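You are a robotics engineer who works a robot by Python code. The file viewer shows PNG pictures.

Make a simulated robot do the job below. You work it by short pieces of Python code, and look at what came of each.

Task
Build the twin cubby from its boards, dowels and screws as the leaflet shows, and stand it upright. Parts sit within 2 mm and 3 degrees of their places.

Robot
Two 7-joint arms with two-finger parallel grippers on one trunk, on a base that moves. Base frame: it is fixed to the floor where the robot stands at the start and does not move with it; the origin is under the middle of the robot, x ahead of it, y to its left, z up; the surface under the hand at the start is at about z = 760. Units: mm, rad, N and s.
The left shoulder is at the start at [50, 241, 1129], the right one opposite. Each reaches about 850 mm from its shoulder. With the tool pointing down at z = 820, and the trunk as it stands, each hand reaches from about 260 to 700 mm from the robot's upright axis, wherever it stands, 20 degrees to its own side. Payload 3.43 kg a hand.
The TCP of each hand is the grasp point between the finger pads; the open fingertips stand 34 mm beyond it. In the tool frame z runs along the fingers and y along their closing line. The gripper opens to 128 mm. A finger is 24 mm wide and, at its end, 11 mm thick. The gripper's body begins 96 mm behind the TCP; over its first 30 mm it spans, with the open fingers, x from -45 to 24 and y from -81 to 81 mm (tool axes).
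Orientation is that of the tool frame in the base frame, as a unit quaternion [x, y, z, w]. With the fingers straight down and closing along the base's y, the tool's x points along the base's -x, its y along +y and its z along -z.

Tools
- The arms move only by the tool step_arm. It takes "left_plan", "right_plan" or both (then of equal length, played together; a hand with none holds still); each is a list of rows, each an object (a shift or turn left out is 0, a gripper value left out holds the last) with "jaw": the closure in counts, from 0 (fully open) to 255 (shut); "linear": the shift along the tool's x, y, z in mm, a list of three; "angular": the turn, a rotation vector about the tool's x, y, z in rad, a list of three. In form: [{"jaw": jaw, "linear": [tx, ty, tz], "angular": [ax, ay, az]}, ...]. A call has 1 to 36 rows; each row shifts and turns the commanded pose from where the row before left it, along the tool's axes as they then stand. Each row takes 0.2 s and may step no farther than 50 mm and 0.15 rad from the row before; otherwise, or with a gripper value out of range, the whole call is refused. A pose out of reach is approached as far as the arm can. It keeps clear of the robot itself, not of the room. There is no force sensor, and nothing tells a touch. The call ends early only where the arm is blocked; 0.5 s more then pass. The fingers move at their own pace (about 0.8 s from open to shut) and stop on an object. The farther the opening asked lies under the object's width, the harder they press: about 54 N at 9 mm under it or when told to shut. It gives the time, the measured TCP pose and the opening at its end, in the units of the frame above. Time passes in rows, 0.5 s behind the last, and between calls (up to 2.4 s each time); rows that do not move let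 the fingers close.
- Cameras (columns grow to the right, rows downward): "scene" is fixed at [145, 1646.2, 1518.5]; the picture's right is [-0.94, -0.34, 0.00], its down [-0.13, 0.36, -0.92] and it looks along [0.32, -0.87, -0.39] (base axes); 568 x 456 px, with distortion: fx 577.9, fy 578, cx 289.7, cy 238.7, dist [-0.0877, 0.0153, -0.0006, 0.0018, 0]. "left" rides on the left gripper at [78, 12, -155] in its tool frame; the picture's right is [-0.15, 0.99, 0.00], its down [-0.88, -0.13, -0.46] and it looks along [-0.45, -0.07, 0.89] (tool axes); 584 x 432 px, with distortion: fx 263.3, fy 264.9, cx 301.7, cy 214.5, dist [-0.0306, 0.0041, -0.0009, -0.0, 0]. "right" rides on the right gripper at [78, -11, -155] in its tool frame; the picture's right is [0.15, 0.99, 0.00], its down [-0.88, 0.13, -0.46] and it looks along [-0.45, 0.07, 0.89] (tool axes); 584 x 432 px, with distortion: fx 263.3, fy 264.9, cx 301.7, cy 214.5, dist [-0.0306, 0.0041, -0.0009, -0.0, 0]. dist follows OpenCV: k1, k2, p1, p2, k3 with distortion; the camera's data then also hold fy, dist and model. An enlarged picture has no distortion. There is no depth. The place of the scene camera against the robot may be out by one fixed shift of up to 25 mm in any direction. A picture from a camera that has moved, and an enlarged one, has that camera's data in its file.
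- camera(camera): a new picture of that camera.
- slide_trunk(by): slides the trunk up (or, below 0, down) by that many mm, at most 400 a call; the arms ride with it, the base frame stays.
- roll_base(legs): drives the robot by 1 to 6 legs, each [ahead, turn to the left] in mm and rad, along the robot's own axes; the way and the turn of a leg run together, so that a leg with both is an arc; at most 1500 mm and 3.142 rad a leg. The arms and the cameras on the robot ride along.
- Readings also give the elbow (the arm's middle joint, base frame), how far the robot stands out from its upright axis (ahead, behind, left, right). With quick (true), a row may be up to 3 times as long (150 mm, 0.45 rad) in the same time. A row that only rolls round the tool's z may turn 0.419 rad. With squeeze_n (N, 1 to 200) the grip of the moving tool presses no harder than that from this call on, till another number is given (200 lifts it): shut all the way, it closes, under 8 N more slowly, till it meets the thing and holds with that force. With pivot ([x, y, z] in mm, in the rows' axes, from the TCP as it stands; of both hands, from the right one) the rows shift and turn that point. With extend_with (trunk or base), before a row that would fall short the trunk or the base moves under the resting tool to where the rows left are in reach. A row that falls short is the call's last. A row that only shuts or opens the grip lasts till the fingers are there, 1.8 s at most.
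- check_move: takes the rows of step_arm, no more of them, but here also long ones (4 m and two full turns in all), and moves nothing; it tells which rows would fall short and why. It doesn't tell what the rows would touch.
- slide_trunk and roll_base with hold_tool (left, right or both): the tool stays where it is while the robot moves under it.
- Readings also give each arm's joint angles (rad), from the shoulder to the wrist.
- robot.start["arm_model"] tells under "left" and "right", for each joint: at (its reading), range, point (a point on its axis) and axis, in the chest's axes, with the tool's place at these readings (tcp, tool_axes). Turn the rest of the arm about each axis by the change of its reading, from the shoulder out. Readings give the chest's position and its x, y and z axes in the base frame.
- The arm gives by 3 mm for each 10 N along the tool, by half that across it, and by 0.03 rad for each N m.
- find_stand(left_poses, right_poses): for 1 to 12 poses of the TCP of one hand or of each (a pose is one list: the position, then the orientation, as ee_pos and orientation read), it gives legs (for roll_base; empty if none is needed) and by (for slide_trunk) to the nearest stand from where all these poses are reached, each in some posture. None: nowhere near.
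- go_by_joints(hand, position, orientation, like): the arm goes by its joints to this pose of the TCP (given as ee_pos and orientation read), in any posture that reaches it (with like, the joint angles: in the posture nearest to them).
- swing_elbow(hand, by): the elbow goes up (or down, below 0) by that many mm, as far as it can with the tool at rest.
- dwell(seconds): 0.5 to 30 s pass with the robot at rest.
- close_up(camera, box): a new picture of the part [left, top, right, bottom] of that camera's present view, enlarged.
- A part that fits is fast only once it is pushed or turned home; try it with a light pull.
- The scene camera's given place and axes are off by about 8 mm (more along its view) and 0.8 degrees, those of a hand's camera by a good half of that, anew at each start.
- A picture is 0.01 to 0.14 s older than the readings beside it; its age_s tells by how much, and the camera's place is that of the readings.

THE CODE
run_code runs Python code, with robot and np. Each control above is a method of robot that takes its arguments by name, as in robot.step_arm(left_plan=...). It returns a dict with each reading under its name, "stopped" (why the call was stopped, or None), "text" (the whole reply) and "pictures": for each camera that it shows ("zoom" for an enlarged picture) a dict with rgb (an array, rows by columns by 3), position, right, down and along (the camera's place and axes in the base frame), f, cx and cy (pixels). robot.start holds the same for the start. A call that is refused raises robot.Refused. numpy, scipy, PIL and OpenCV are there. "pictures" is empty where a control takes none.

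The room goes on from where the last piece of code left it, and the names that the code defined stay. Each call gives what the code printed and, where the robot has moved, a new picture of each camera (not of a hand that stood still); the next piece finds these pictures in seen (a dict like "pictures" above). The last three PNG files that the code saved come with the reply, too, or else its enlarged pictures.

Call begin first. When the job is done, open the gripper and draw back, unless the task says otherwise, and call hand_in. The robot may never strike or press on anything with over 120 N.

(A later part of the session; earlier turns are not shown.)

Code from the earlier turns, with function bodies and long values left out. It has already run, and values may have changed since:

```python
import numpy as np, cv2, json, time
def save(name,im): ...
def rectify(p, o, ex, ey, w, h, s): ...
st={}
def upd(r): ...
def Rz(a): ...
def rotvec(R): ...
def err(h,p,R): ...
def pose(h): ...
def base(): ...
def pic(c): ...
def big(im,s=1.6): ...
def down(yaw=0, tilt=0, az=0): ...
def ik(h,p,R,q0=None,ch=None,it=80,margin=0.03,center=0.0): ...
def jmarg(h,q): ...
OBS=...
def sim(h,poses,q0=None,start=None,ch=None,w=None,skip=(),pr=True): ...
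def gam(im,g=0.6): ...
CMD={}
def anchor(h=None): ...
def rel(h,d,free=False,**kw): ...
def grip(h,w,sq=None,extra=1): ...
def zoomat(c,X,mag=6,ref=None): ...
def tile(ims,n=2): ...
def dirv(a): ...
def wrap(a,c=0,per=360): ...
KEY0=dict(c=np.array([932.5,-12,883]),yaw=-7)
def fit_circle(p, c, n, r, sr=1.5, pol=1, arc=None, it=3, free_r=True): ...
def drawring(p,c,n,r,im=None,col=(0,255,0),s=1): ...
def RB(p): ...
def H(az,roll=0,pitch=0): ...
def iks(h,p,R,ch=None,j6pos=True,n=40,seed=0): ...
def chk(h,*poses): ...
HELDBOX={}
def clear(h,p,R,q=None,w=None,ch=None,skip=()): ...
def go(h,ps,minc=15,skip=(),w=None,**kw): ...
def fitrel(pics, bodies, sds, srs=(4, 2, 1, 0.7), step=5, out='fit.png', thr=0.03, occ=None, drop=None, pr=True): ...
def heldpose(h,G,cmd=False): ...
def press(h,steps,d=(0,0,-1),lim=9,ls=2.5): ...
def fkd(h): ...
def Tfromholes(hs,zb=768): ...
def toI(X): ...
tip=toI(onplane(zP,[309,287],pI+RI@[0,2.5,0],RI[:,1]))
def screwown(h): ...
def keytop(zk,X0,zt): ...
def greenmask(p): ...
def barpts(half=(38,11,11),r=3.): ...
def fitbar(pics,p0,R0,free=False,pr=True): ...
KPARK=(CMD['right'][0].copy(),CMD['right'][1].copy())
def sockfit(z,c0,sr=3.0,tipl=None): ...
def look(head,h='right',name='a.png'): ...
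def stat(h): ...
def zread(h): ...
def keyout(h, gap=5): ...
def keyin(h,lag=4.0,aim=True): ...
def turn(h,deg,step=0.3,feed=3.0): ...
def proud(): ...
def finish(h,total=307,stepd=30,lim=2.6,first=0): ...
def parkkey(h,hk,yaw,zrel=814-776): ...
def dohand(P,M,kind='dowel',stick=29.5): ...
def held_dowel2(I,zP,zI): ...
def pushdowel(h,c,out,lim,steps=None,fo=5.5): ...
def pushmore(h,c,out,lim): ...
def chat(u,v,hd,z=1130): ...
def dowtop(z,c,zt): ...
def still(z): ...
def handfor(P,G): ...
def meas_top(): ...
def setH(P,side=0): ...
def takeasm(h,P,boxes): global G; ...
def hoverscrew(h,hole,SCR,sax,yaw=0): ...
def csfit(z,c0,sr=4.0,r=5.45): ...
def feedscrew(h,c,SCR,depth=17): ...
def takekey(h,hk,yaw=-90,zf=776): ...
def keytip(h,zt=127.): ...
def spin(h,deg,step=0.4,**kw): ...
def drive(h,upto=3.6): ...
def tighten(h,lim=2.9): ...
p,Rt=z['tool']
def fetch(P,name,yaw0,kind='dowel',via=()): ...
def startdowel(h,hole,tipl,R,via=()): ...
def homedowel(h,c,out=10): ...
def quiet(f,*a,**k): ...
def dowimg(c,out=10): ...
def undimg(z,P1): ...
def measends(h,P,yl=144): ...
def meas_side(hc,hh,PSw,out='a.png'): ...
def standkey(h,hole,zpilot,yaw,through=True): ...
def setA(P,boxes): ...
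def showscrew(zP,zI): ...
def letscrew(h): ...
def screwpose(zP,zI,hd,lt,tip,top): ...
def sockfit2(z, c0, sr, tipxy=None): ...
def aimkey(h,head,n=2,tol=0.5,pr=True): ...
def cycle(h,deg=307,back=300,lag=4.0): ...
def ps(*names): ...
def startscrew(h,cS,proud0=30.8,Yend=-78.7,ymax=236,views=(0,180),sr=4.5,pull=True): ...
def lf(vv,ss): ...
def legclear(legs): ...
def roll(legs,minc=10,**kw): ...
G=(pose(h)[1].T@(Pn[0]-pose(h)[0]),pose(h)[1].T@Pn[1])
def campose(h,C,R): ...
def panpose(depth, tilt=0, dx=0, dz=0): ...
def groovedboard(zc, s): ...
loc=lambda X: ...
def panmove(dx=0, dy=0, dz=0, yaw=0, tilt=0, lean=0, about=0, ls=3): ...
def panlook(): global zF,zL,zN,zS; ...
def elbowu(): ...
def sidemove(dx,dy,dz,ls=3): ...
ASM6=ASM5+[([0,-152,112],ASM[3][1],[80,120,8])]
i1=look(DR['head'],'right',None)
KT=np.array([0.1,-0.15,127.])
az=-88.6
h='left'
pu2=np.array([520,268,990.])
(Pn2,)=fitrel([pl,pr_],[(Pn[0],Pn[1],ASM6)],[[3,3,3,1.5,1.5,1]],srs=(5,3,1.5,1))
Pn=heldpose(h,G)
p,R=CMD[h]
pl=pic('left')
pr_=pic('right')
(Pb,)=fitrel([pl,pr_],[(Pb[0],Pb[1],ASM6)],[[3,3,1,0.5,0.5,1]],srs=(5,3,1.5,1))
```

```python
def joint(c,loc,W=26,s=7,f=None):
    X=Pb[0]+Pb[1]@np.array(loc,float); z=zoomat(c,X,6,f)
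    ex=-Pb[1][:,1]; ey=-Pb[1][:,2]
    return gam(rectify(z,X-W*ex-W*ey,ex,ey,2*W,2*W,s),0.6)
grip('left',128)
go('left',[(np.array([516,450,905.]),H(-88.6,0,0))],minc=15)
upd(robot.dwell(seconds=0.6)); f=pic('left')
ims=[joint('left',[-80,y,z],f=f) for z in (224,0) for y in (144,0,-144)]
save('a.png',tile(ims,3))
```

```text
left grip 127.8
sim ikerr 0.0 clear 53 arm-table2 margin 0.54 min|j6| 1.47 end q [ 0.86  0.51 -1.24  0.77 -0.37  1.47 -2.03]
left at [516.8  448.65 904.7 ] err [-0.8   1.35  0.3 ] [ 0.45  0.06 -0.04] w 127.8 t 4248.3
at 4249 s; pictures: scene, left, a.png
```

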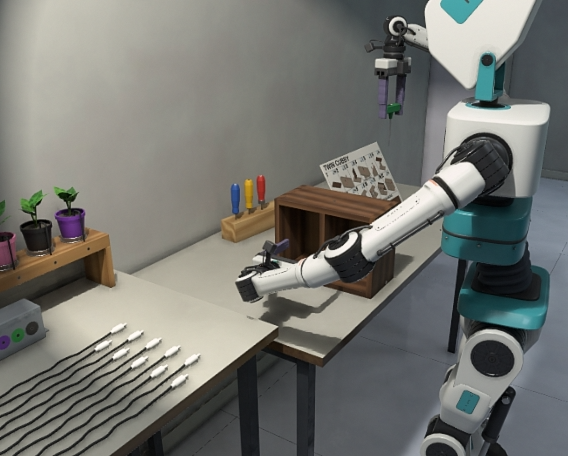

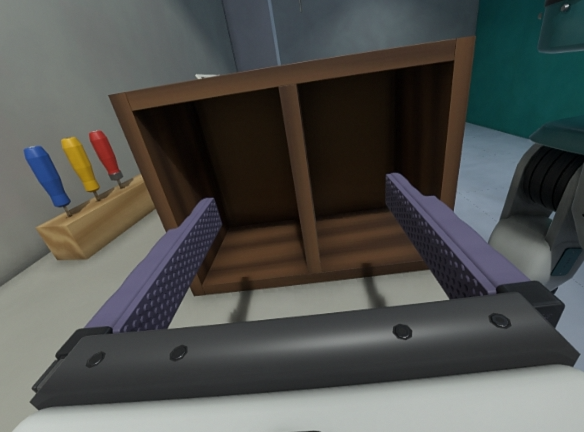

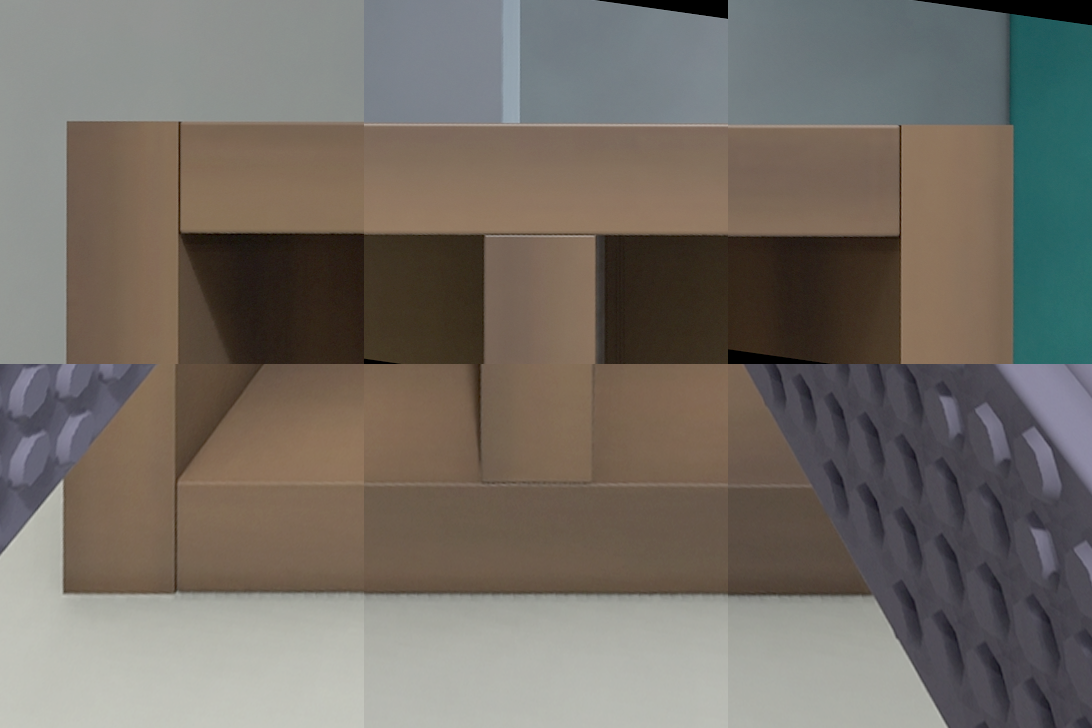

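```python
import subprocess
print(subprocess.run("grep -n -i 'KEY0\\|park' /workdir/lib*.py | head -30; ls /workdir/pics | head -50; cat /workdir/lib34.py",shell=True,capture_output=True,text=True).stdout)
print(KEY0)
for k in ('rack','drivers','leaflet','leafback','wall','table','table2'): print(k,OBS[k])
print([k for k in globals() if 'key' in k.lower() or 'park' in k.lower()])
ps('clear'); ps('chat'); ps('sim')
print(HELDBOX['right'])
```

```text
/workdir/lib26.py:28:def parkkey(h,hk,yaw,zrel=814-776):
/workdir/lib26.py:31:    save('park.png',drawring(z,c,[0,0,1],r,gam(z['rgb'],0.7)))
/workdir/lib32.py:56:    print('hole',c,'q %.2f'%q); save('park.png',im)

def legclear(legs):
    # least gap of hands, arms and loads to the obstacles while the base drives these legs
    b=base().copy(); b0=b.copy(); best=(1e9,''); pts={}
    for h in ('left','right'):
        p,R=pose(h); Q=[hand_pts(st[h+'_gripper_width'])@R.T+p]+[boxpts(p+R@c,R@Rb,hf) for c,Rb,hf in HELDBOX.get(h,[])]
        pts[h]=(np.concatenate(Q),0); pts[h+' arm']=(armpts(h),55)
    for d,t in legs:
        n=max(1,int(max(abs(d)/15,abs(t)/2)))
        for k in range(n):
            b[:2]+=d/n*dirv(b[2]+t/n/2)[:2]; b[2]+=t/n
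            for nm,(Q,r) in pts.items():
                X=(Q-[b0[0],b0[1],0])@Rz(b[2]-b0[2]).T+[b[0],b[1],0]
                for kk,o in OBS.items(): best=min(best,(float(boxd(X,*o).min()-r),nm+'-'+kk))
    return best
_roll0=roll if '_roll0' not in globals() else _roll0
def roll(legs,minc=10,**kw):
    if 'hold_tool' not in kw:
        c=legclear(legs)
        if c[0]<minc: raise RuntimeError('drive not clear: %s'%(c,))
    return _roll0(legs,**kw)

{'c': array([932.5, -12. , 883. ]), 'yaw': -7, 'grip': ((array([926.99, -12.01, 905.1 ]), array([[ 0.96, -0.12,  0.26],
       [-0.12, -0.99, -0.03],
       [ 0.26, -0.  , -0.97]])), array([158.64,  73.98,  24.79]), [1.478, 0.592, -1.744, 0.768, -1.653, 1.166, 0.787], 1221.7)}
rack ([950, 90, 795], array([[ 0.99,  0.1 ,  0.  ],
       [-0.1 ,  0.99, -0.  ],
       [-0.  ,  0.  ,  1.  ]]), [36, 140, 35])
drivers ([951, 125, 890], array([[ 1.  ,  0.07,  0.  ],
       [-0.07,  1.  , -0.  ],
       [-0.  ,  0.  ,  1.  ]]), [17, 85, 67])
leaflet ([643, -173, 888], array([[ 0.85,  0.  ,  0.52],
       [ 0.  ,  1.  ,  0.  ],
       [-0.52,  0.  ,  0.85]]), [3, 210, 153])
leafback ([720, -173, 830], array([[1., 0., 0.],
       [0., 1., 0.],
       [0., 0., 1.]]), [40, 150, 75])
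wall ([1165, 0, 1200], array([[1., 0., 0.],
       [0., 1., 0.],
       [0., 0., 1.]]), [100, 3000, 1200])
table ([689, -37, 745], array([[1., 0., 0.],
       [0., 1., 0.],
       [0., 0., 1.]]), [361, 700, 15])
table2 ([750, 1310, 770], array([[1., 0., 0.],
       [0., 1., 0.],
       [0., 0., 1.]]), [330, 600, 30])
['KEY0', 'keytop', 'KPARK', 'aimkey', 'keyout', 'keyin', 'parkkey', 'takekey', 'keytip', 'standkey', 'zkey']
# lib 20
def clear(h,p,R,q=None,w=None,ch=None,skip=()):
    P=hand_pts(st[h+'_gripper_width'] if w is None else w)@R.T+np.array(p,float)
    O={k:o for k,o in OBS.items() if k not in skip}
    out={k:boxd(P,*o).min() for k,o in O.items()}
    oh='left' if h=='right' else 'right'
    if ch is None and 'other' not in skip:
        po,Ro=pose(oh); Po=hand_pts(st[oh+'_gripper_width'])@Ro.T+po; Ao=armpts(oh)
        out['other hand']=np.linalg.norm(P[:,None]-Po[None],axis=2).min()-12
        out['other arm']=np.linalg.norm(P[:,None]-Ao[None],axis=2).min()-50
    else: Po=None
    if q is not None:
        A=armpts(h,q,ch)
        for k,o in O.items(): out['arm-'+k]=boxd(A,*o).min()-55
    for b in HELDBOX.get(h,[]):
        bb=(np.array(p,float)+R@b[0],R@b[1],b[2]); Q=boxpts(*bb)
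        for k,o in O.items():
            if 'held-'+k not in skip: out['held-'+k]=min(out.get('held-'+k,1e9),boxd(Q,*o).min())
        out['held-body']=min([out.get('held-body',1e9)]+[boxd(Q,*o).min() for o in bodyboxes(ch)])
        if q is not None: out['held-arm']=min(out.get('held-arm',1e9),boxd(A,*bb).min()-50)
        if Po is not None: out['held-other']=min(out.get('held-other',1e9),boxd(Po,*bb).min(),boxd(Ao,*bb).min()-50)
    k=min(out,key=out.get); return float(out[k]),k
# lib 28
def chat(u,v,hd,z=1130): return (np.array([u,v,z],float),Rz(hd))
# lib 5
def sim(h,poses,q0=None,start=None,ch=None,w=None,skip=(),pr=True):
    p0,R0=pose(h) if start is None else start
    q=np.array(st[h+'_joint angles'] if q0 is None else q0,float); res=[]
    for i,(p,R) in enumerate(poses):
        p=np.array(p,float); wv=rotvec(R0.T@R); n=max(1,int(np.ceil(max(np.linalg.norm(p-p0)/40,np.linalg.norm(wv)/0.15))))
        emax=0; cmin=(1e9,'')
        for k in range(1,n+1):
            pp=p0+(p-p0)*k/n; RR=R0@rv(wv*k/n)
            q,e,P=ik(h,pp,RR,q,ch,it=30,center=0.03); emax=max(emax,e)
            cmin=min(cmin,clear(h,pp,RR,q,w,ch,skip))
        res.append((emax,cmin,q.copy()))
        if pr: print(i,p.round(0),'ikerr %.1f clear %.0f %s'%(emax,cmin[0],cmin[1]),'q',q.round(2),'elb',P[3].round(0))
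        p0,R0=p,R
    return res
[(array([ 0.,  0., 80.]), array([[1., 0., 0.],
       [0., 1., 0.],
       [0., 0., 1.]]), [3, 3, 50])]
at 4249 s; pictures: none, as the robot has not moved
```

```python
for n in ('parkkey','takekey','standkey','keytop'):
    try: ps(n)
    except Exception as e: print('no',n)
print(KPARK)
s0=robot.start['pictures']['scene']['rgb']; s1=seen['scene']['rgb']
ims=[big(s[160:255,205:315],5) for s in (s0,s1)]
save('a.png',tile(ims))
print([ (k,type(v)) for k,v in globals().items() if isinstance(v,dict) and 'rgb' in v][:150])
```

```text
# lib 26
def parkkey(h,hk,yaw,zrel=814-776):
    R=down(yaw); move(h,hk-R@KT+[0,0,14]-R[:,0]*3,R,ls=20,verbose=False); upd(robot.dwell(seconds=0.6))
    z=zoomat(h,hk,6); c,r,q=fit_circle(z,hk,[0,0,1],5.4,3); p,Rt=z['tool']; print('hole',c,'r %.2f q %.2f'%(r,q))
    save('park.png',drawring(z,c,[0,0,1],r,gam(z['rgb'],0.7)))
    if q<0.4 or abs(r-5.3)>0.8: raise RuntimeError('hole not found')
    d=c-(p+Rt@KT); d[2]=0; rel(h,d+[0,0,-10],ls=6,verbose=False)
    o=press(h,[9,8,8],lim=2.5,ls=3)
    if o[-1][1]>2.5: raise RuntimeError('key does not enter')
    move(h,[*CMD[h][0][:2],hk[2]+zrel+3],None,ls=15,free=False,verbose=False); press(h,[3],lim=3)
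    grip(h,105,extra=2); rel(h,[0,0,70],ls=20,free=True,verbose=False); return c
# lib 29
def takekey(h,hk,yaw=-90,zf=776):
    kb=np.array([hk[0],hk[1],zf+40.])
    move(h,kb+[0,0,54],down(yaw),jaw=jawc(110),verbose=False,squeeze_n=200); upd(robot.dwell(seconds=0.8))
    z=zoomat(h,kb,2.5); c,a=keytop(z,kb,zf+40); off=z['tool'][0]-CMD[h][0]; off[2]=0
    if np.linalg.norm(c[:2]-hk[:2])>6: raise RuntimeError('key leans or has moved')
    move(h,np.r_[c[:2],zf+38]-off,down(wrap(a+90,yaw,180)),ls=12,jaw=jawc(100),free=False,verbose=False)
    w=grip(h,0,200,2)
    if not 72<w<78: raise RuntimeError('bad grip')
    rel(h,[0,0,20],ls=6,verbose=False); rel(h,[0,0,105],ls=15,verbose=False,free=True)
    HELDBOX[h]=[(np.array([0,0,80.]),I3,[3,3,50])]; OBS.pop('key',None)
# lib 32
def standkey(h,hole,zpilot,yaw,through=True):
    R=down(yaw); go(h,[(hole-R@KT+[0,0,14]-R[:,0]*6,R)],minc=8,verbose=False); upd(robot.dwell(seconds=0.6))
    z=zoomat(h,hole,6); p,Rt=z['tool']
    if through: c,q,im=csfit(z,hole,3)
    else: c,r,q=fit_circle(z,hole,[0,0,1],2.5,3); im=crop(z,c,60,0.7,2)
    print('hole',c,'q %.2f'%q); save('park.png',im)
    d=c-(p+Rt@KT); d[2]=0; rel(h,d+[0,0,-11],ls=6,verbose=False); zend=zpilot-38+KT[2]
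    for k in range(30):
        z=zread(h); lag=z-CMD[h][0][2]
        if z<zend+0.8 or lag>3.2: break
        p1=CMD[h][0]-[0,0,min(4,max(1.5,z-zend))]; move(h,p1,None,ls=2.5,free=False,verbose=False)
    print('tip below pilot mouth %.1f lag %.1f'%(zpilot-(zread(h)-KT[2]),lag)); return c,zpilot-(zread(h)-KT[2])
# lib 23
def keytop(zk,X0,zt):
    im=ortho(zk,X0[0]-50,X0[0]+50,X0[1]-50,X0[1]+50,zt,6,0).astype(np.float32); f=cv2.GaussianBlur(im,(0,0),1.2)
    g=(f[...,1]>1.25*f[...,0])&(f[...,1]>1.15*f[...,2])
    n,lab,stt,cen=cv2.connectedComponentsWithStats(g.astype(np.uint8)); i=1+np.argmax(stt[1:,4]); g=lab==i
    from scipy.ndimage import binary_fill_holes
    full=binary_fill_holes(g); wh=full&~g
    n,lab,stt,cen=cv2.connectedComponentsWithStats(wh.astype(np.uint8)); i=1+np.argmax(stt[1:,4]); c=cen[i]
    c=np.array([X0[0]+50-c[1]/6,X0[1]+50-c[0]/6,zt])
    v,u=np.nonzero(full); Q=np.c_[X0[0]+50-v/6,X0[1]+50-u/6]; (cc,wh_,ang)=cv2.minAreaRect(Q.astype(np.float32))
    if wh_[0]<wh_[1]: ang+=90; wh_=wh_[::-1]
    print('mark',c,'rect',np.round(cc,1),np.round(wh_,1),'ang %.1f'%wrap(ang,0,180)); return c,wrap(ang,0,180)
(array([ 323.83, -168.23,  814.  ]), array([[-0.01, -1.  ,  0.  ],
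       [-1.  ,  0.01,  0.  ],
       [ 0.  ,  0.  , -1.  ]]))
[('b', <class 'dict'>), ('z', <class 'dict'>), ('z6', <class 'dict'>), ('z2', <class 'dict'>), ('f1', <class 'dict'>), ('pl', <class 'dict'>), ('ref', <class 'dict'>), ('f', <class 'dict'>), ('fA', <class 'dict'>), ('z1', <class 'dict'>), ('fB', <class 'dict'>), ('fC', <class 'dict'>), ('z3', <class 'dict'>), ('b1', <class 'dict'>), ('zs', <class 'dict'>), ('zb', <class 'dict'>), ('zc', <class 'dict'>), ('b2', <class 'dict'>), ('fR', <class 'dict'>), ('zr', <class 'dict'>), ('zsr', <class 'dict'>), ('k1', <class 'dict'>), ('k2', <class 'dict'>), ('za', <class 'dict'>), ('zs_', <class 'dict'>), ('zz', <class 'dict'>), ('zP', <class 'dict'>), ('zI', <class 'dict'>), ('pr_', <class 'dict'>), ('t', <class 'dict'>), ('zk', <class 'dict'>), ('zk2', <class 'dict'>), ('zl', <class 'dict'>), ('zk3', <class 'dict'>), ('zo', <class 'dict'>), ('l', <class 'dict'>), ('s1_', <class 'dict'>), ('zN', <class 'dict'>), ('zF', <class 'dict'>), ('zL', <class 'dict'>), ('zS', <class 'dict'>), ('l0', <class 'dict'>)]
at 4249 s; pictures: a.png
```

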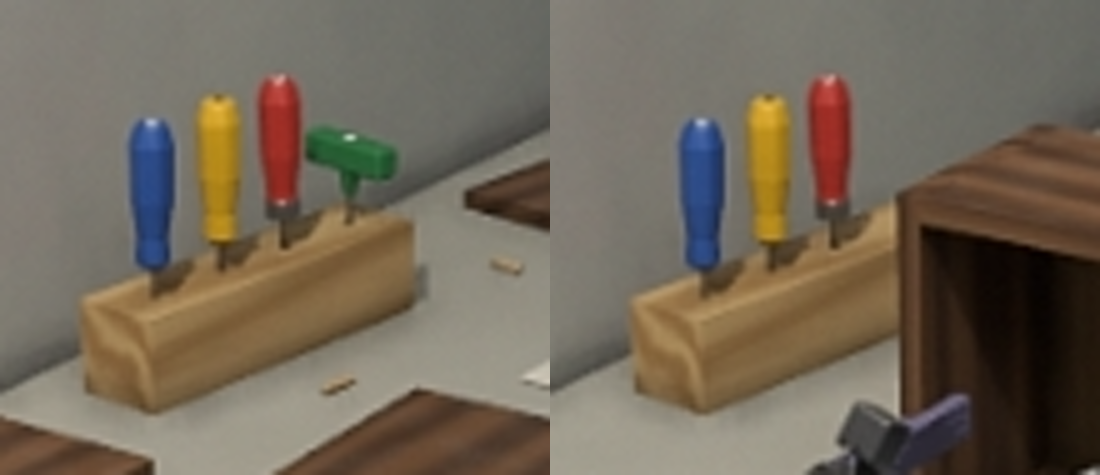

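```python
HK=np.array([936.7,-8.75,829.])
h='right'; print(base(), st['chest position'], st.get('reach'), [k for k in st.keys()])
def stand_ok(u,v,hd,zc,tilt=0):
    ch=chat(u,v,hd,zc); R=down(-97,tilt,0); out=[]
    s=iks(h,HK-R@KT+[0,0,15],R,ch,n=10)
    if not s: return None
    q=s[0][1]; m=[]
    for dz in (15,-20,-66):
        p=HK-R@KT+R[:,2]*(-dz); q,e,P=ik(h,p,R,q,ch,it=60,center=0.03); m.append((round(e,1),round(q[3],2),round(jmarg(h,q).min(),2),clear(h,p,R,q,ch=ch,skip=('held-rack',))))
    return q.round(2),m
for hd,u in ((35,140),(45,130),(45,140),(55,120),(55,130),(65,115),(75,110)):
    v=-9-(64*np.sin(np.radians(hd))-237*np.cos(np.radians(hd)))
    corner=u+40*np.cos(np.radians(hd))+190*np.sin(np.radians(hd))
    for zc in (1190,):
        print(hd,u,round(v),'corner u %.0f'%corner,stand_ok(u,v,hd,zc))
```

```text
, up)', 'robot x, y, heading', 'stands out', 'chest position', 'chest axes', 'arm_model', "right joints allow a turn about the tool's z of", 'right hand out of reach, approached as far as the arm can', "left joints allow a turn about the tool's z of", 'taken', '2.03 times; it has an f, cx and cy of its own', '5.94 times; it has an f, cx and cy of its own', '5.92 times; it has an f, cx and cy of its own', '5.95 times; it has an f, cx and cy of its own', '2.04 times; it has an f, cx and cy of its own', '1.89 times; it has an f, cx and cy of its own', '11.22 times; it has an f, cx and cy of its own', '5.96 times; it has an f, cx and cy of its own', '5.90 times; it has an f, cx and cy of its own', '5.97 times; it has an f, cx and cy of its own', '5.79 times; it has an f, cx and cy of its own', '4.43 times; it has an f, cx and cy of its own', '5.99 times; it has an f, cx and cy of its own', '5.98 times; it has an f, cx and cy of its own', '2.16 times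; it has an f, cx and cy of its own', '1.85 times; it has an f, cx and cy of its own', '1.65 times; it has an f, cx and cy of its own', '1.47 times; it has an f, cx and cy of its own', '2.56 times; it has an f, cx and cy of its own', '3.97 times; it has an f, cx and cy of its own', '3.77 times; it has an f, cx and cy of its own', '3.92 times; it has an f, cx and cy of its own', '2.97 times; it has an f, cx and cy of its own', '5.02 times; it has an f, cx and cy of its own', '2.99 times; it has an f, cx and cy of its own', '3.85 times; it has an f, cx and cy of its own', '3.94 times; it has an f, cx and cy of its own', '1.95 times; it has an f, cx and cy of its own', '5.31 times; it has an f, cx and cy of its own', '1.54 times; it has an f, cx and cy of its own', '1.97 times; it has an f, cx and cy of its own', '1.92 times; it has an f, cx and cy of its own', '2.48 times; it has an f, cx and cy of its own', 'stopped in leg 1', '3.98 times; it has an f, cx and cy of its own', '3.95 times; it has an f, cx and cy of its own', '3.99 times; it has an f, cx and cy of its own', '2.96 times; it has an f, cx and cy of its own', '2.46 times; it has an f, cx and cy of its own', '7.54 times; it has an f, cx and cy of its own', '6.02 times; it has an f, cx and cy of its own', '1.75 times; it has an f, cx and cy of its own', '1.66 times; it has an f, cx and cy of its own', '3.96 times; it has an f, cx and cy of its own', '11.72 times; it has an f, cx and cy of its own', '11.89 times; it has an f, cx and cy of its own', '3.83 times; it has an f, cx and cy of its own', '3.81 times; it has an f, cx and cy of its own', '2.98 times; it has an f, cx and cy of its own', '1.76 times; it has an f, cx and cy of its own', '3.70 times; it has an f, cx and cy of its own', '1.68 times; it has an f,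 cx and cy of its own', '2.47 times; it has an f, cx and cy of its own', '4.97 times; it has an f, cx and cy of its own', '4.98 times; it has an f, cx and cy of its own', '6.00 times; it has an f, cx and cy of its own', '1.56 times; it has an f, cx and cy of its own', '1.86 times; it has an f, cx and cy of its own', '5.93 times; it has an f, cx and cy of its own', '7.98 times; it has an f, cx and cy of its own', '9.50 times; it has an f, cx and cy of its own', '8.00 times; it has an f, cx and cy of its own', '11.27 times; it has an f, cx and cy of its own', 'stopped in row 1 (right hand)', '12.99 times; it has an f, cx and cy of its own', '6.01 times; it has an f, cx and cy of its own', '11.20 times; it has an f, cx and cy of its own', '12.90 times; it has an f, cx and cy of its own', '4.71 times; it has an f, cx and cy of its own', '1.55 times; it has an f, cx and cy of its own', '1.31 times; it has an f, cx and cy of its own', '1.25 times; it has an f, cx and cy of its own', '2.05 times; it has an f, cx and cy of its own', '1.26 times; it has an f, cx and cy of its own', '10.03 times; it has an f, cx and cy of its own', '4.95 times; it has an f, cx and cy of its own', '4.46 times; it has an f, cx and cy of its own', '5.86 times; it has an f, cx and cy of its own', '5.88 times; it has an f, cx and cy of its own', '4.91 times; it has an f, cx and cy of its own', '2.92 times; it has an f, cx and cy of its own', '4.94 times; it has an f, cx and cy of its own', '2.15 times; it has an f, cx and cy of its own', '4.92 times; it has an f, cx and cy of its own', '3.48 times; it has an f, cx and cy of its own', '3.45 times; it has an f, cx and cy of its own', '4.96 times; it has an f, cx and cy of its own', '4.50 times; it has an f, cx and cy of its own', '3.55 times; it has an f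, cx and cy of its own', '5.01 times; it has an f, cx and cy of its own', '5.91 times; it has an f, cx and cy of its own', '5.89 times; it has an f, cx and cy of its own', '5.87 times; it has an f, cx and cy of its own', '2.17 times; it has an f, cx and cy of its own', '4.11 times; it has an f, cx and cy of its own', '5.84 times; it has an f, cx and cy of its own', '5.85 times; it has an f, cx and cy of its own', '3.58 times; it has an f, cx and cy of its own', '4.41 times; it has an f, cx and cy of its own', '2.45 times; it has an f, cx and cy of its own', '3.04 times; it has an f, cx and cy of its own', '3.44 times; it has an f, cx and cy of its own', '4.84 times; it has an f, cx and cy of its own', '4.74 times; it has an f, cx and cy of its own', '1.05 times; it has an f, cx and cy of its own', '1.06 times; it has an f, cx and cy of its own', '2.93 times; it has an f, cx and cy of its own', '2.89 times; it has an f, cx and cy of its own', '1.46 times; it has an f, cx and cy of its own', '5.70 times; it has an f, cx and cy of its own', '1.45 times; it has an f, cx and cy of its own', '4.83 times; it has an f, cx and cy of its own', '4.10 times; it has an f, cx and cy of its own', '4.42 times; it has an f, cx and cy of its own', '2.94 times; it has an f, cx and cy of its own', '2.51 times; it has an f, cx and cy of its own', '5.72 times; it has an f, cx and cy of its own', '5.71 times; it has an f, cx and cy of its own']
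35 140 148 corner u 282 None
45 130 113 corner u 293 (array([1.46, 0.55, 1.68, 0.44, 1.57, 1.46, 1.49]), [(np.float64(0.0), np.float64(0.5), np.float64(0.42), (42.42454353735282, 'drivers')), (np.float64(0.0), np.float64(0.5), np.float64(0.46), (42.42454353735282, 'drivers')), (np.float64(0.0), np.float64(0.44), np.float64(0.4), (0.0, 'held-table'))])
45 140 113 corner u 303 (array([1.48, 0.46, 1.71, 0.6 , 1.53, 1.45, 1.41]), [(np.float64(0.0), np.float64(0.65), np.float64(0.43), (42.42454353735282, 'drivers')), (np.float64(0.0), np.float64(0.65), np.float64(0.49), (42.42454353735282, 'drivers')), (np.float64(0.0), np.float64(0.6), np.float64(0.56), (0.0, 'held-table'))])
55 120 75 corner u 299 (array([1.52, 0.64, 1.84, 0.61, 1.39, 1.4 , 1.41]), [(np.float64(0.0), np.float64(0.65), np.float64(0.52), (42.42454353735282, 'drivers')), (np.float64(0.0), np.float64(0.65), np.float64(0.56), (42.42454353735282, 'drivers')), (np.float64(0.0), np.float64(0.61), np.float64(0.57), (0.0, 'held-table'))])
55 130 75 corner u 309 (array([1.57, 0.59, 1.89, 0.73, 1.33, 1.36, 1.35]), [(np.float64(0.0), np.float64(0.77), np.float64(0.57), (42.42454353735282, 'drivers')), (np.float64(0.0), np.float64(0.77), np.float64(0.6), (42.42454353735282, 'drivers')), (np.float64(0.0), np.float64(0.73), np.float64(0.65), (0.0, 'held-table'))])
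65 115 33 corner u 304 (array([1.6 , 0.78, 1.94, 0.71, 1.25, 1.34, 1.37]), [(np.float64(0.0), np.float64(0.75), np.float64(0.6), (42.42454353735282, 'drivers')), (np.float64(0.0), np.float64(0.75), np.float64(0.63), (42.42454353735282, 'drivers')), (np.float64(0.0), np.float64(0.71), np.float64(0.63), (0.0, 'held-table'))])
75 110 -9 corner u 304 (array([-0.19,  1.71, -0.55,  0.73, -0.89,  1.22,  2.  ]), [(np.float64(0.0), np.float64(0.76), np.float64(0.69), (42.42454353735282, 'drivers')), (np.float64(0.0), np.float64(0.76), np.float64(0.73), (42.42454353735282, 'drivers')), (np.float64(0.0), np.float64(0.73), np.float64(0.69), (0.0, 'held-table'))])
at 4249 s; pictures: none, as the robot has not moved
```

```python
h='left'
b=base(); print(b, st['chest position'], st['stands out'])
seq=[(np.array([490,470,1080.]),H(-88.6,0,0)),(RB([380,300,1080]),down(-60,40,-88)),(RB([330,320,1060]),down(-20))]
sim(h,seq)
print(chk(h,*seq)[:300])
# right arm: from the stand
ch=chat(122,75,55,1225); Rb=Rz(55-b[2]); p,R=pose('right'); p0=np.r_[122,75,0]+Rb@(p-[b[0],b[1],0]); R0=Rb@R; print(p0, np.degrees(np.arctan2(R0[1,0],R0[0,0])))
R=down(-97)
seqr=[(np.array([700,60,1200.]),down(-10)),(np.array([850,0,1100.]),down(-60)),(HK-R@KT+[0,0,50],R),(HK-R@KT+[0,0,10],R),(HK-R@KT+[0,0,-64],R)]
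res=sim('right',seqr,start=(p0,R0),ch=ch,skip=('held-rack','held-table'))
```

```text
[ 44.39 272.4    9.66] [112.0, 256.6, 1223.5] [589.0, 280.0, 441.0, 572.0]
0 [ 490.  470. 1080.] ikerr 0.0 clear 78 top q [ 0.93  0.86 -1.05  1.42 -0.38  1.26 -1.63] elb [ 192.  773. 1103.]
1 [ 369.  632. 1080.] ikerr 0.0 clear 133 top q [ 1.24  1.4  -1.08  1.82 -0.91  1.53 -0.77] elb [  71.  832. 1210.]
2 [ 316.  643. 1060.] ikerr 0.0 clear 222 table2 q [ 1.42  1.33 -1.13  2.26 -1.41  1.82  0.42] elb [  94.  830. 1218.]
every row is in reach
[ 656.35  185.95 1231.9 ] 34.931408374540815
0 [ 700.   60. 1200.] ikerr 34.1 clear 57 held-leaflet q [ 2.94  1.32 -2.48  1.71 -1.24  1.98  1.44] elb [ 611. -166. 1308.]
1 [ 850.    0. 1100.] ikerr 30.5 clear 29 held-leaflet q [ 2.34  1.5  -2.03  1.27 -1.62  1.88  1.76] elb [ 620. -171. 1246.]
2 [ 937.   -9. 1006.] ikerr 0.0 clear 43 wall q [ 1.68  1.27 -1.68  0.68 -1.55  1.59  2.06] elb [ 649.  -98. 1235.]
3 [937.  -9. 966.] ikerr 0.0 clear 42 drivers q [ 1.55  1.27 -1.65  0.67 -1.5   1.5   2.06] elb [ 650.  -97. 1221.]
4 [937.  -9. 892.] ikerr 0.0 clear 28 rack q [ 1.3   1.2  -1.58  0.57 -1.4   1.35  2.01] elb [ 651.  -81. 1190.]
at 4249 s; pictures: scene
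```

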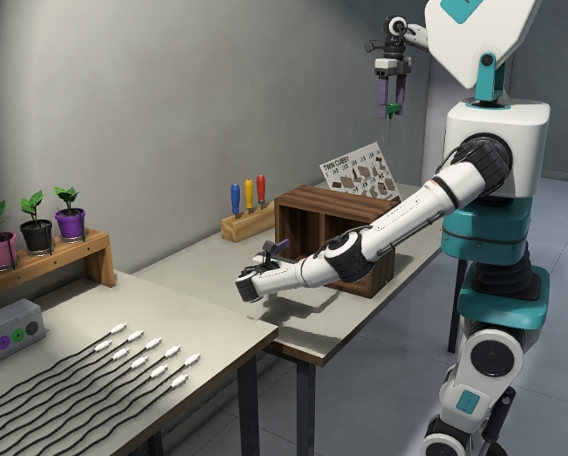

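```python
go('left',seq,minc=30)
print(st['stands out'])
b=base(); tgt=np.array([122,75.]); hd=55; L=170
w=tgt-L*dirv(hd)[:2]; d=w-b[:2]; a=np.degrees(np.arctan2(d[1],d[0])); D=np.linalg.norm(d)
legs=[[0,wrap(a+180-b[2])],[-D,0],[0,wrap(hd-a-180)],[L,0]]
print(legs, legclear(legs))
legs2=[[0,wrap(a-b[2])],[D,0],[0,wrap(hd-a)],[L,0]]
print(legs2, legclear(legs2))
```

```text
sim ikerr 0.0 clear 78 top margin 0.19 min|j6| 1.26 end q [ 1.42  1.33 -1.13  2.26 -1.41  1.82  0.42]
left at [ 315.86  643.04 1060.3 ] err [ 0.17  0.2  -0.3 ] [-0.33  0.25 -0.11] w 127.8 t 4253.6
[495.0, 280.0, 604.0, 574.0]
[[0, np.float64(76.95819877261408)], [np.float64(-337.2484307789682), 0], [0, np.float64(-31.617240632054404)], [170, 0]] (101.34511867660127, 'right-top')
[[0, np.float64(-103.04180122738595)], [np.float64(337.2484307789682), 0], [0, np.float64(148.3827593679456)], [170, 0]] (25.335380296306653, 'left-top')
at 4254 s; pictures: scene, left
```

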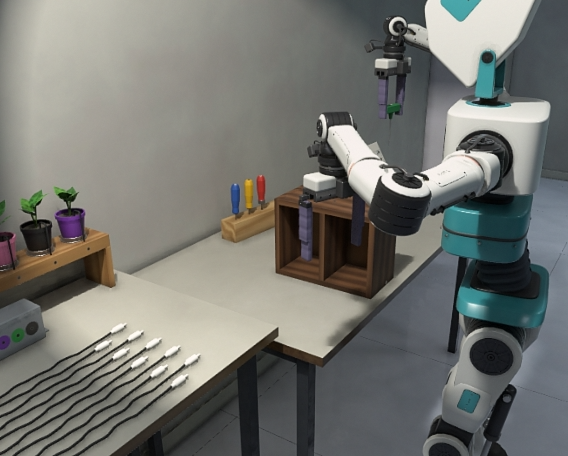

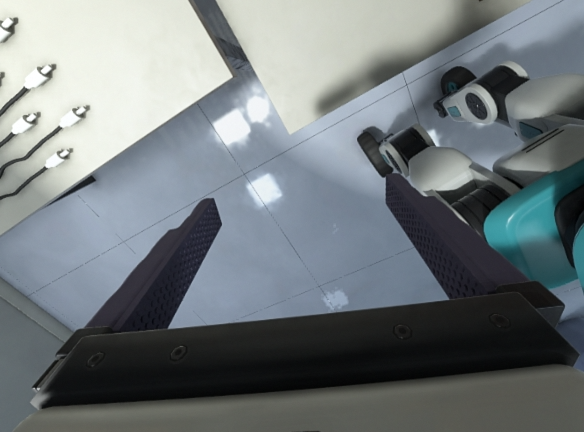

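```python
roll([legs[0]]); b=base(); roll([[(w-b[:2])@dirv(b[2])[:2],0]]); b=base(); roll([[0,wrap(hd-b[2])]])
print(base(), st['stands out'])
```

```text
base [ 45.91 279.81  86.21] None
base [ 24.44 -67.56  86.21] None
base [ 24.23 -67.92  55.27] None
[ 24.23 -67.92  55.27] [494.0, 280.0, 605.0, 575.0]
at 4265 s; pictures: scene, right, left
```

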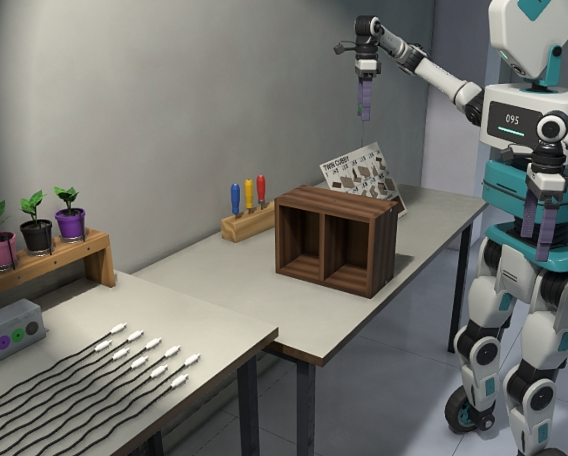

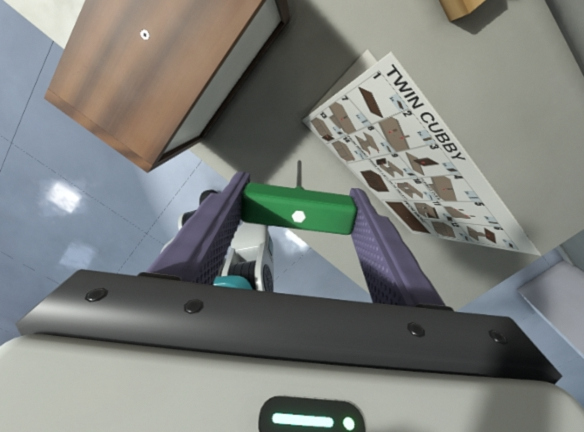

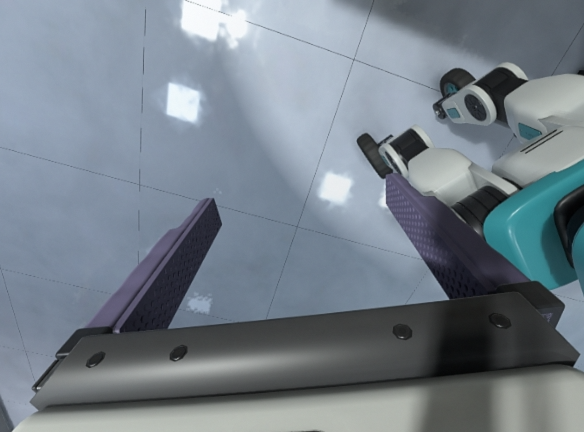

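```python
roll([[135,0]])
h='right'; R=down(-97)
def seqto(): return [(np.array([790,110,1200.]),down(0)),(np.array([890,20,1110.]),down(-55)),(HK-R@KT+[0,0,60],R),(HK-R@KT+[0,0,10],R),(HK-R@KT+[0,0,-64],R)]
res=sim(h,seqto(),skip=('held-rack','held-table')); print(chk(h,*seqto())[:500])
b=base(); print('corner',b[0]+40*np.cos(np.radians(b[2]))+190*np.sin(np.radians(b[2])))
```

```text
base [100.09  38.93  55.15] None
0 [ 790.  110. 1200.] ikerr 0.0 clear 103 held-leaflet q [ 2.22  1.12 -1.84  1.14 -1.45  1.97  0.98] elb [ 619. -107. 1317.]
1 [ 890.   20. 1110.] ikerr 0.0 clear 47 held-drivers q [ 1.91  1.18 -1.65  0.76 -1.65  1.83  1.49] elb [ 629. -109. 1272.]
2 [ 937.   -9. 1016.] ikerr 1.6 clear 34 held-drivers q [ 1.63  0.95 -1.57  0.13 -1.61  1.61  1.84] elb [ 636.  -32. 1241.]
3 [937.  -9. 966.] ikerr 1.8 clear 42 drivers q [ 1.5   0.95 -1.51  0.13 -1.58  1.53  1.84] elb [ 636.  -32. 1215.]
4 [937.  -9. 892.] ikerr 10.3 clear 28 rack q [ 1.31  0.9  -1.39  0.06 -1.56  1.41  1.8 ] elb [ 631.  -22. 1178.]
right hand would fall short: row 5 (row 5: the arm is stretched; short by 62.0 mm and 0.0 rad; the last pose is in reach with the trunk moved by -100.0 mm; with extend_with the robot looks for a place from which the rows are in reach)
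corner 278.86944932726203
at 4268 s; pictures: scene, right, left
```

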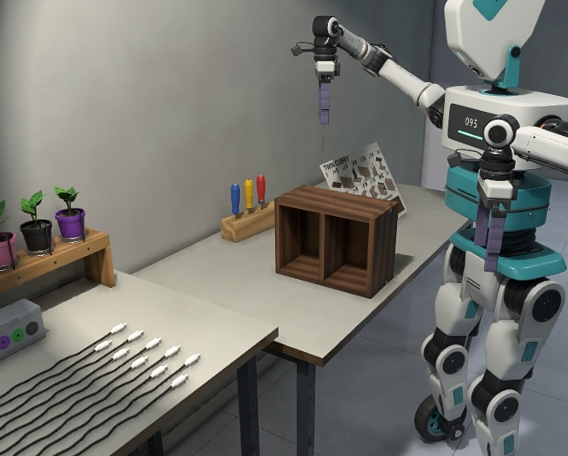

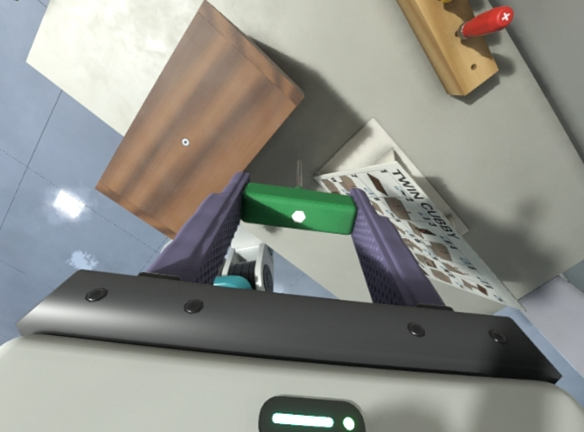

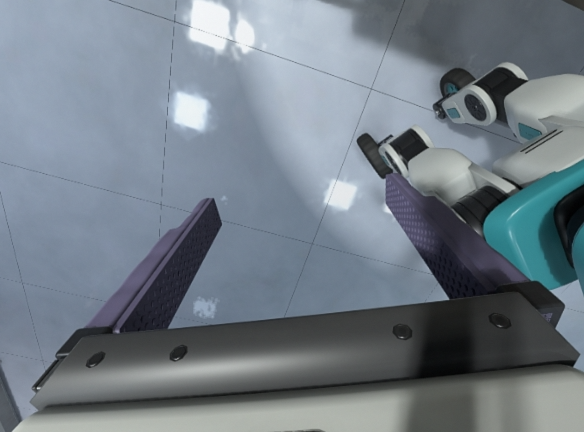

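```python
roll([[36,0]])
res=sim(h,seqto(),skip=('held-rack','held-table')); print(chk(h,*seqto())[:500])
b=base(); print('corner',b[0]+40*np.cos(np.radians(b[2]))+190*np.sin(np.radians(b[2])))
```

```text
base [120.3   72.56  55.21] None
0 [ 790.  110. 1200.] ikerr 0.0 clear 97 held-sideL q [ 2.4   1.22 -2.01  1.3  -1.4   1.98  1.02] elb [ 631. -114. 1314.]
1 [ 890.   20. 1110.] ikerr 0.0 clear 47 held-drivers q [ 1.93  1.33 -1.61  0.97 -1.68  1.87  1.54] elb [ 639. -122. 1260.]
2 [ 937.   -9. 1016.] ikerr 0.0 clear 34 held-drivers q [ 1.62  1.25 -1.53  0.64 -1.63  1.63  2.05] elb [ 649.  -94. 1235.]
3 [937.  -9. 966.] ikerr 0.0 clear 42 drivers q [ 1.46  1.25 -1.51  0.64 -1.56  1.52  2.05] elb [ 649.  -93. 1217.]
4 [937.  -9. 892.] ikerr 0.0 clear 28 rack q [ 1.25  1.17 -1.48  0.52 -1.46  1.37  1.99] elb [ 649.  -75. 1187.]
every row is in reach
corner 299.1634658322096
at 4270 s; pictures: scene, right, left
```

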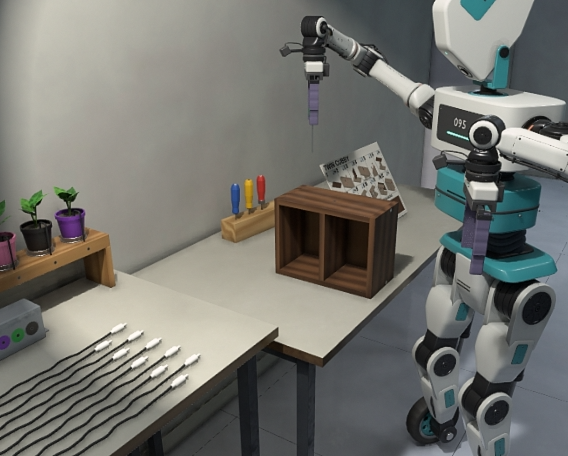

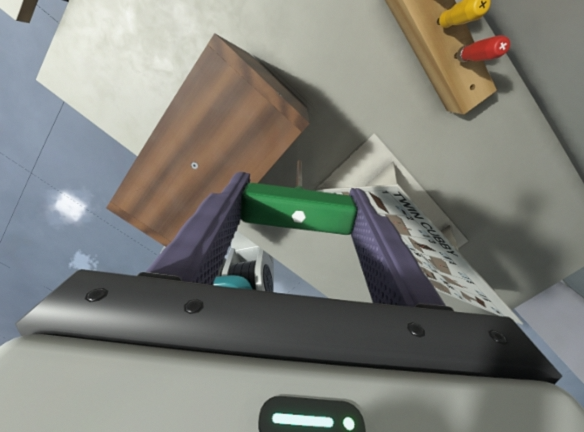

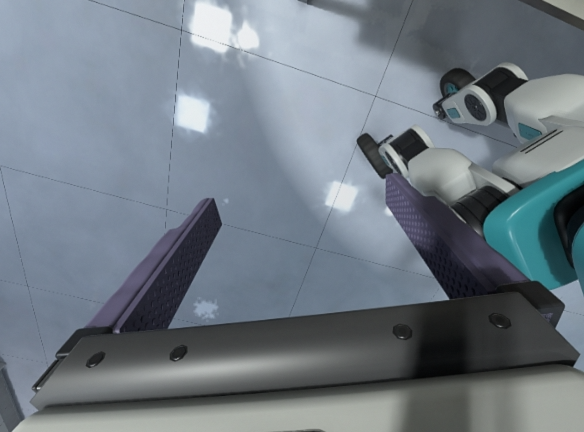

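```python
go(h,[(np.array([790,100,1200.]),down(0)),(np.array([870,10,1140.]),down(-55)),(np.array([905,-15,1105.]),R)],minc=30)
go(h,[(HK-R@KT+[-6,-6,100],R),(HK-R@KT+[0,-4,30],R)],minc=20,ls=20)
upd(robot.dwell(seconds=0.6))
z=zoomat(h,HK,6); c,r,q=fit_circle(z,HK,[0,0,1],5.4,4); print(c,r,q, z['tool'], st['chest position'])
save('a.png',drawring(z,c,[0,0,1],r,gam(z['rgb'],0.7)))
```

```text
sim ikerr 0.0 clear 60 held-drivers margin 0.03 min|j6| 1.87 end q [ 1.86  1.34 -1.51  0.86 -1.75  1.87  2.15]
right at [ 905.1  -14.8 1104.8] err [-0.1 -0.2  0.2] [-0.1   0.24  0.05] w 75.0 t 4274.1
sim ikerr 0.0 clear 26 held-rack margin 0.35 min|j6| 1.52 end q [ 1.69  1.26 -1.81  0.67 -1.45  1.52  2.05]
right at [935.29 -13.4  987.1 ] err [ 1.27  0.77 -1.1 ] [ 0.17 -0.15 -0.11] w 75.0 t 4275.9
[935.12  -9.63 829.  ] 5.1279034749839525 0.5416666666666666 (array([935.42, -12.95, 986.65]), array([[-0.12, -0.99, -0.  ],
       [-0.99,  0.12, -0.  ],
       [ 0.  ,  0.  , -1.  ]])) [134.5, 37.9, 1227.1]
at 4277 s; pictures: scene, right, a.png
```

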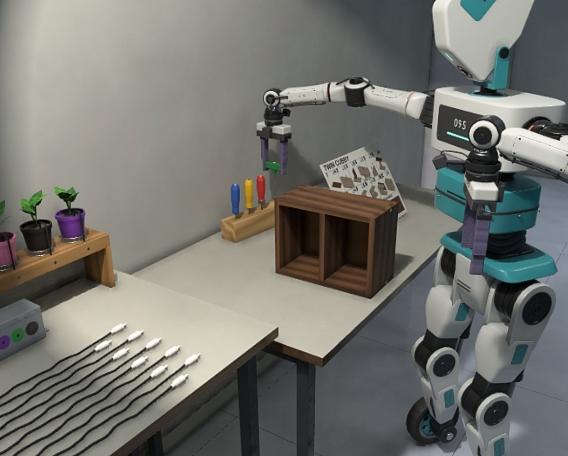

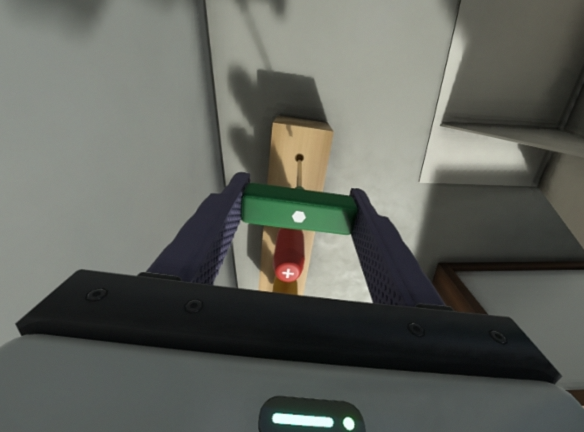

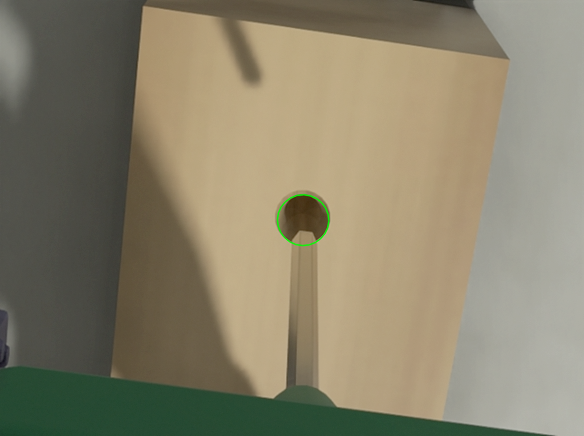

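```python
ps('press')
c=np.array([935.1,-10.0,829.]); p,Rt=z['tool']; d=c-(p+Rt@KT); d[2]=0
rel(h,d+[0,0,-22],ls=8,verbose=False); upd(robot.dwell(seconds=0.5))
z=zoomat(h,c,6); p,Rt=z['tool']; print('tip',p+Rt@KT)
i1=drawring(z,c,[0,0,1],5.5,gam(z['rgb'],0.7))
tip=p+Rt@KT
if np.linalg.norm(tip[:2]-c[:2])<2.0:
    o=press(h,[7,5,8,8],lim=2.8,ls=3); print(o)
z=zoomat(h,c,6); save('a.png',tile([i1,gam(z['rgb'],0.7)]))
```

```text
Traceback (most recent call last):
  File "code401", line 1, in <module>
    ps('press')
    ~~^^^^^^^^^
  File "code233", line 13, in ps
    print('# lib',src[n][0]); print(src[n][1].rstrip()) if n in src else print('??',n)
                  ~~~^^^
KeyError: 'press'
at 4277 s; pictures: none, as the robot has not moved
```

```python
c=np.array([935.1,-10.0,829.]); p,Rt=z['tool']; d=c-(p+Rt@KT); d[2]=0
rel(h,d+[0,0,-22],ls=8,verbose=False); upd(robot.dwell(seconds=0.5))
z=zoomat(h,c,6); p,Rt=z['tool']; tip=p+Rt@KT; print('tip',tip)
i1=drawring(z,c,[0,0,1],5.5,gam(z['rgb'],0.7))
if np.linalg.norm(tip[:2]-c[:2])<2.0:
    for dz in (7,5,8,8):
        rel(h,[0,0,-dz],ls=3,verbose=False); lag=zread(h)-CMD[h][0][2]; print(pose(h)[0],'lag %.1f'%lag)
        if lag>3: break
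z=zoomat(h,c,6); save('a.png',tile([i1,gam(z['rgb'],0.7)]))
```

```text
tip [936.33 -10.68 837.2 ]
[935.83  -9.86 958.7 ] lag 1.2
[937.09 -10.36 952.8 ] lag 0.3
[937.  -10.8 943.8] lag -0.7
[936.51  -9.68 935.1 ] lag -1.4
at 4282 s; pictures: scene, right, a.png
```

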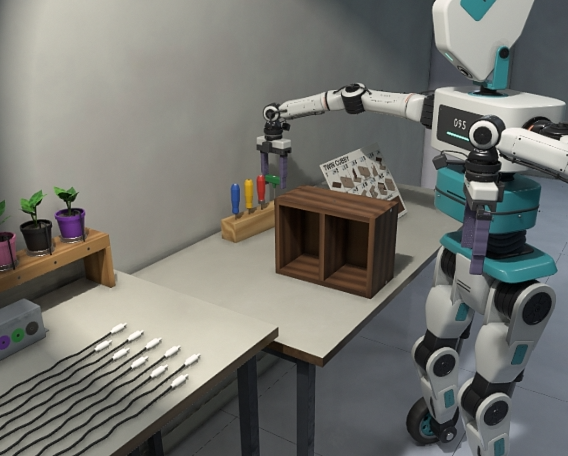

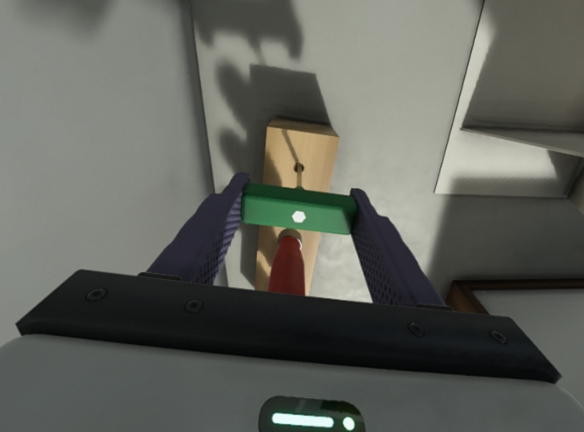

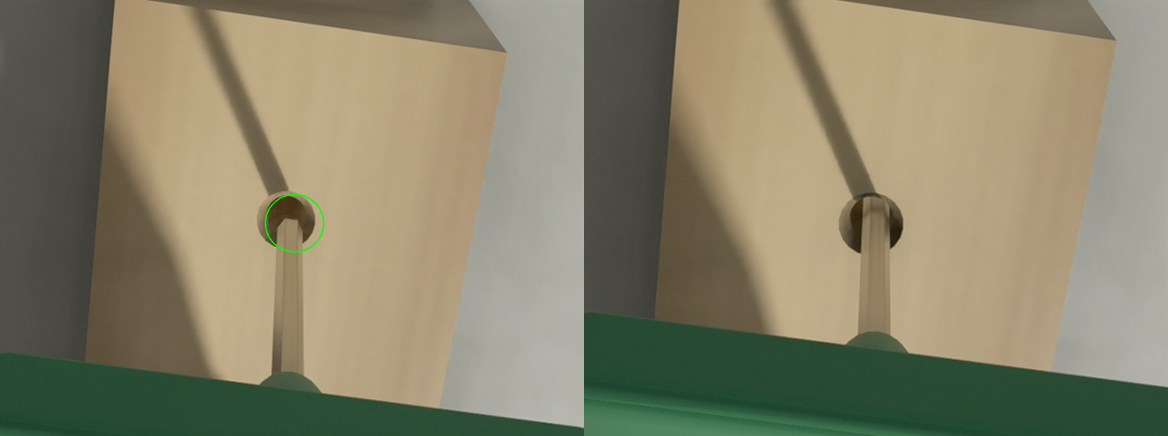

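```python
for dz in (12,10,8,6,4,3,2,2,2,2):
    rel(h,[0,0,-dz],ls=3,verbose=False); lag=zread(h)-CMD[h][0][2]; print(pose(h)[0],'cmd %.1f lag %.1f'%(CMD[h][0][2],lag))
    if lag>2.6: break
z=zoomat(h,c,4); s=zoomat('scene',c+[0,0,40],6); save('a.png',tile([gam(z['rgb'],0.7),s['rgb'][:432]]))
```

```text
[936.27 -10.78 923.9 ] cmd 924.5 lag -0.6
[937.08  -8.3  912.7 ] cmd 914.5 lag -1.8
[935.22  -9.5  906.8 ] cmd 906.5 lag 0.3
[936.24  -8.62 899.7 ] cmd 900.5 lag -0.8
[935.49  -9.32 896.4 ] cmd 896.5 lag -0.1
[935.63  -9.08 893.8 ] cmd 893.5 lag 0.3
[935.54  -9.11 893.7 ] cmd 891.5 lag 2.2
right at [935.41  -9.03 893.7 ] err [ 0.43 -0.71 -4.16] [0.16 0.01 0.1 ] w 75.0 t 4287.6
[935.41  -9.03 893.7 ] cmd 889.5 lag 4.2
at 4288 s; pictures: scene, right, a.png
```

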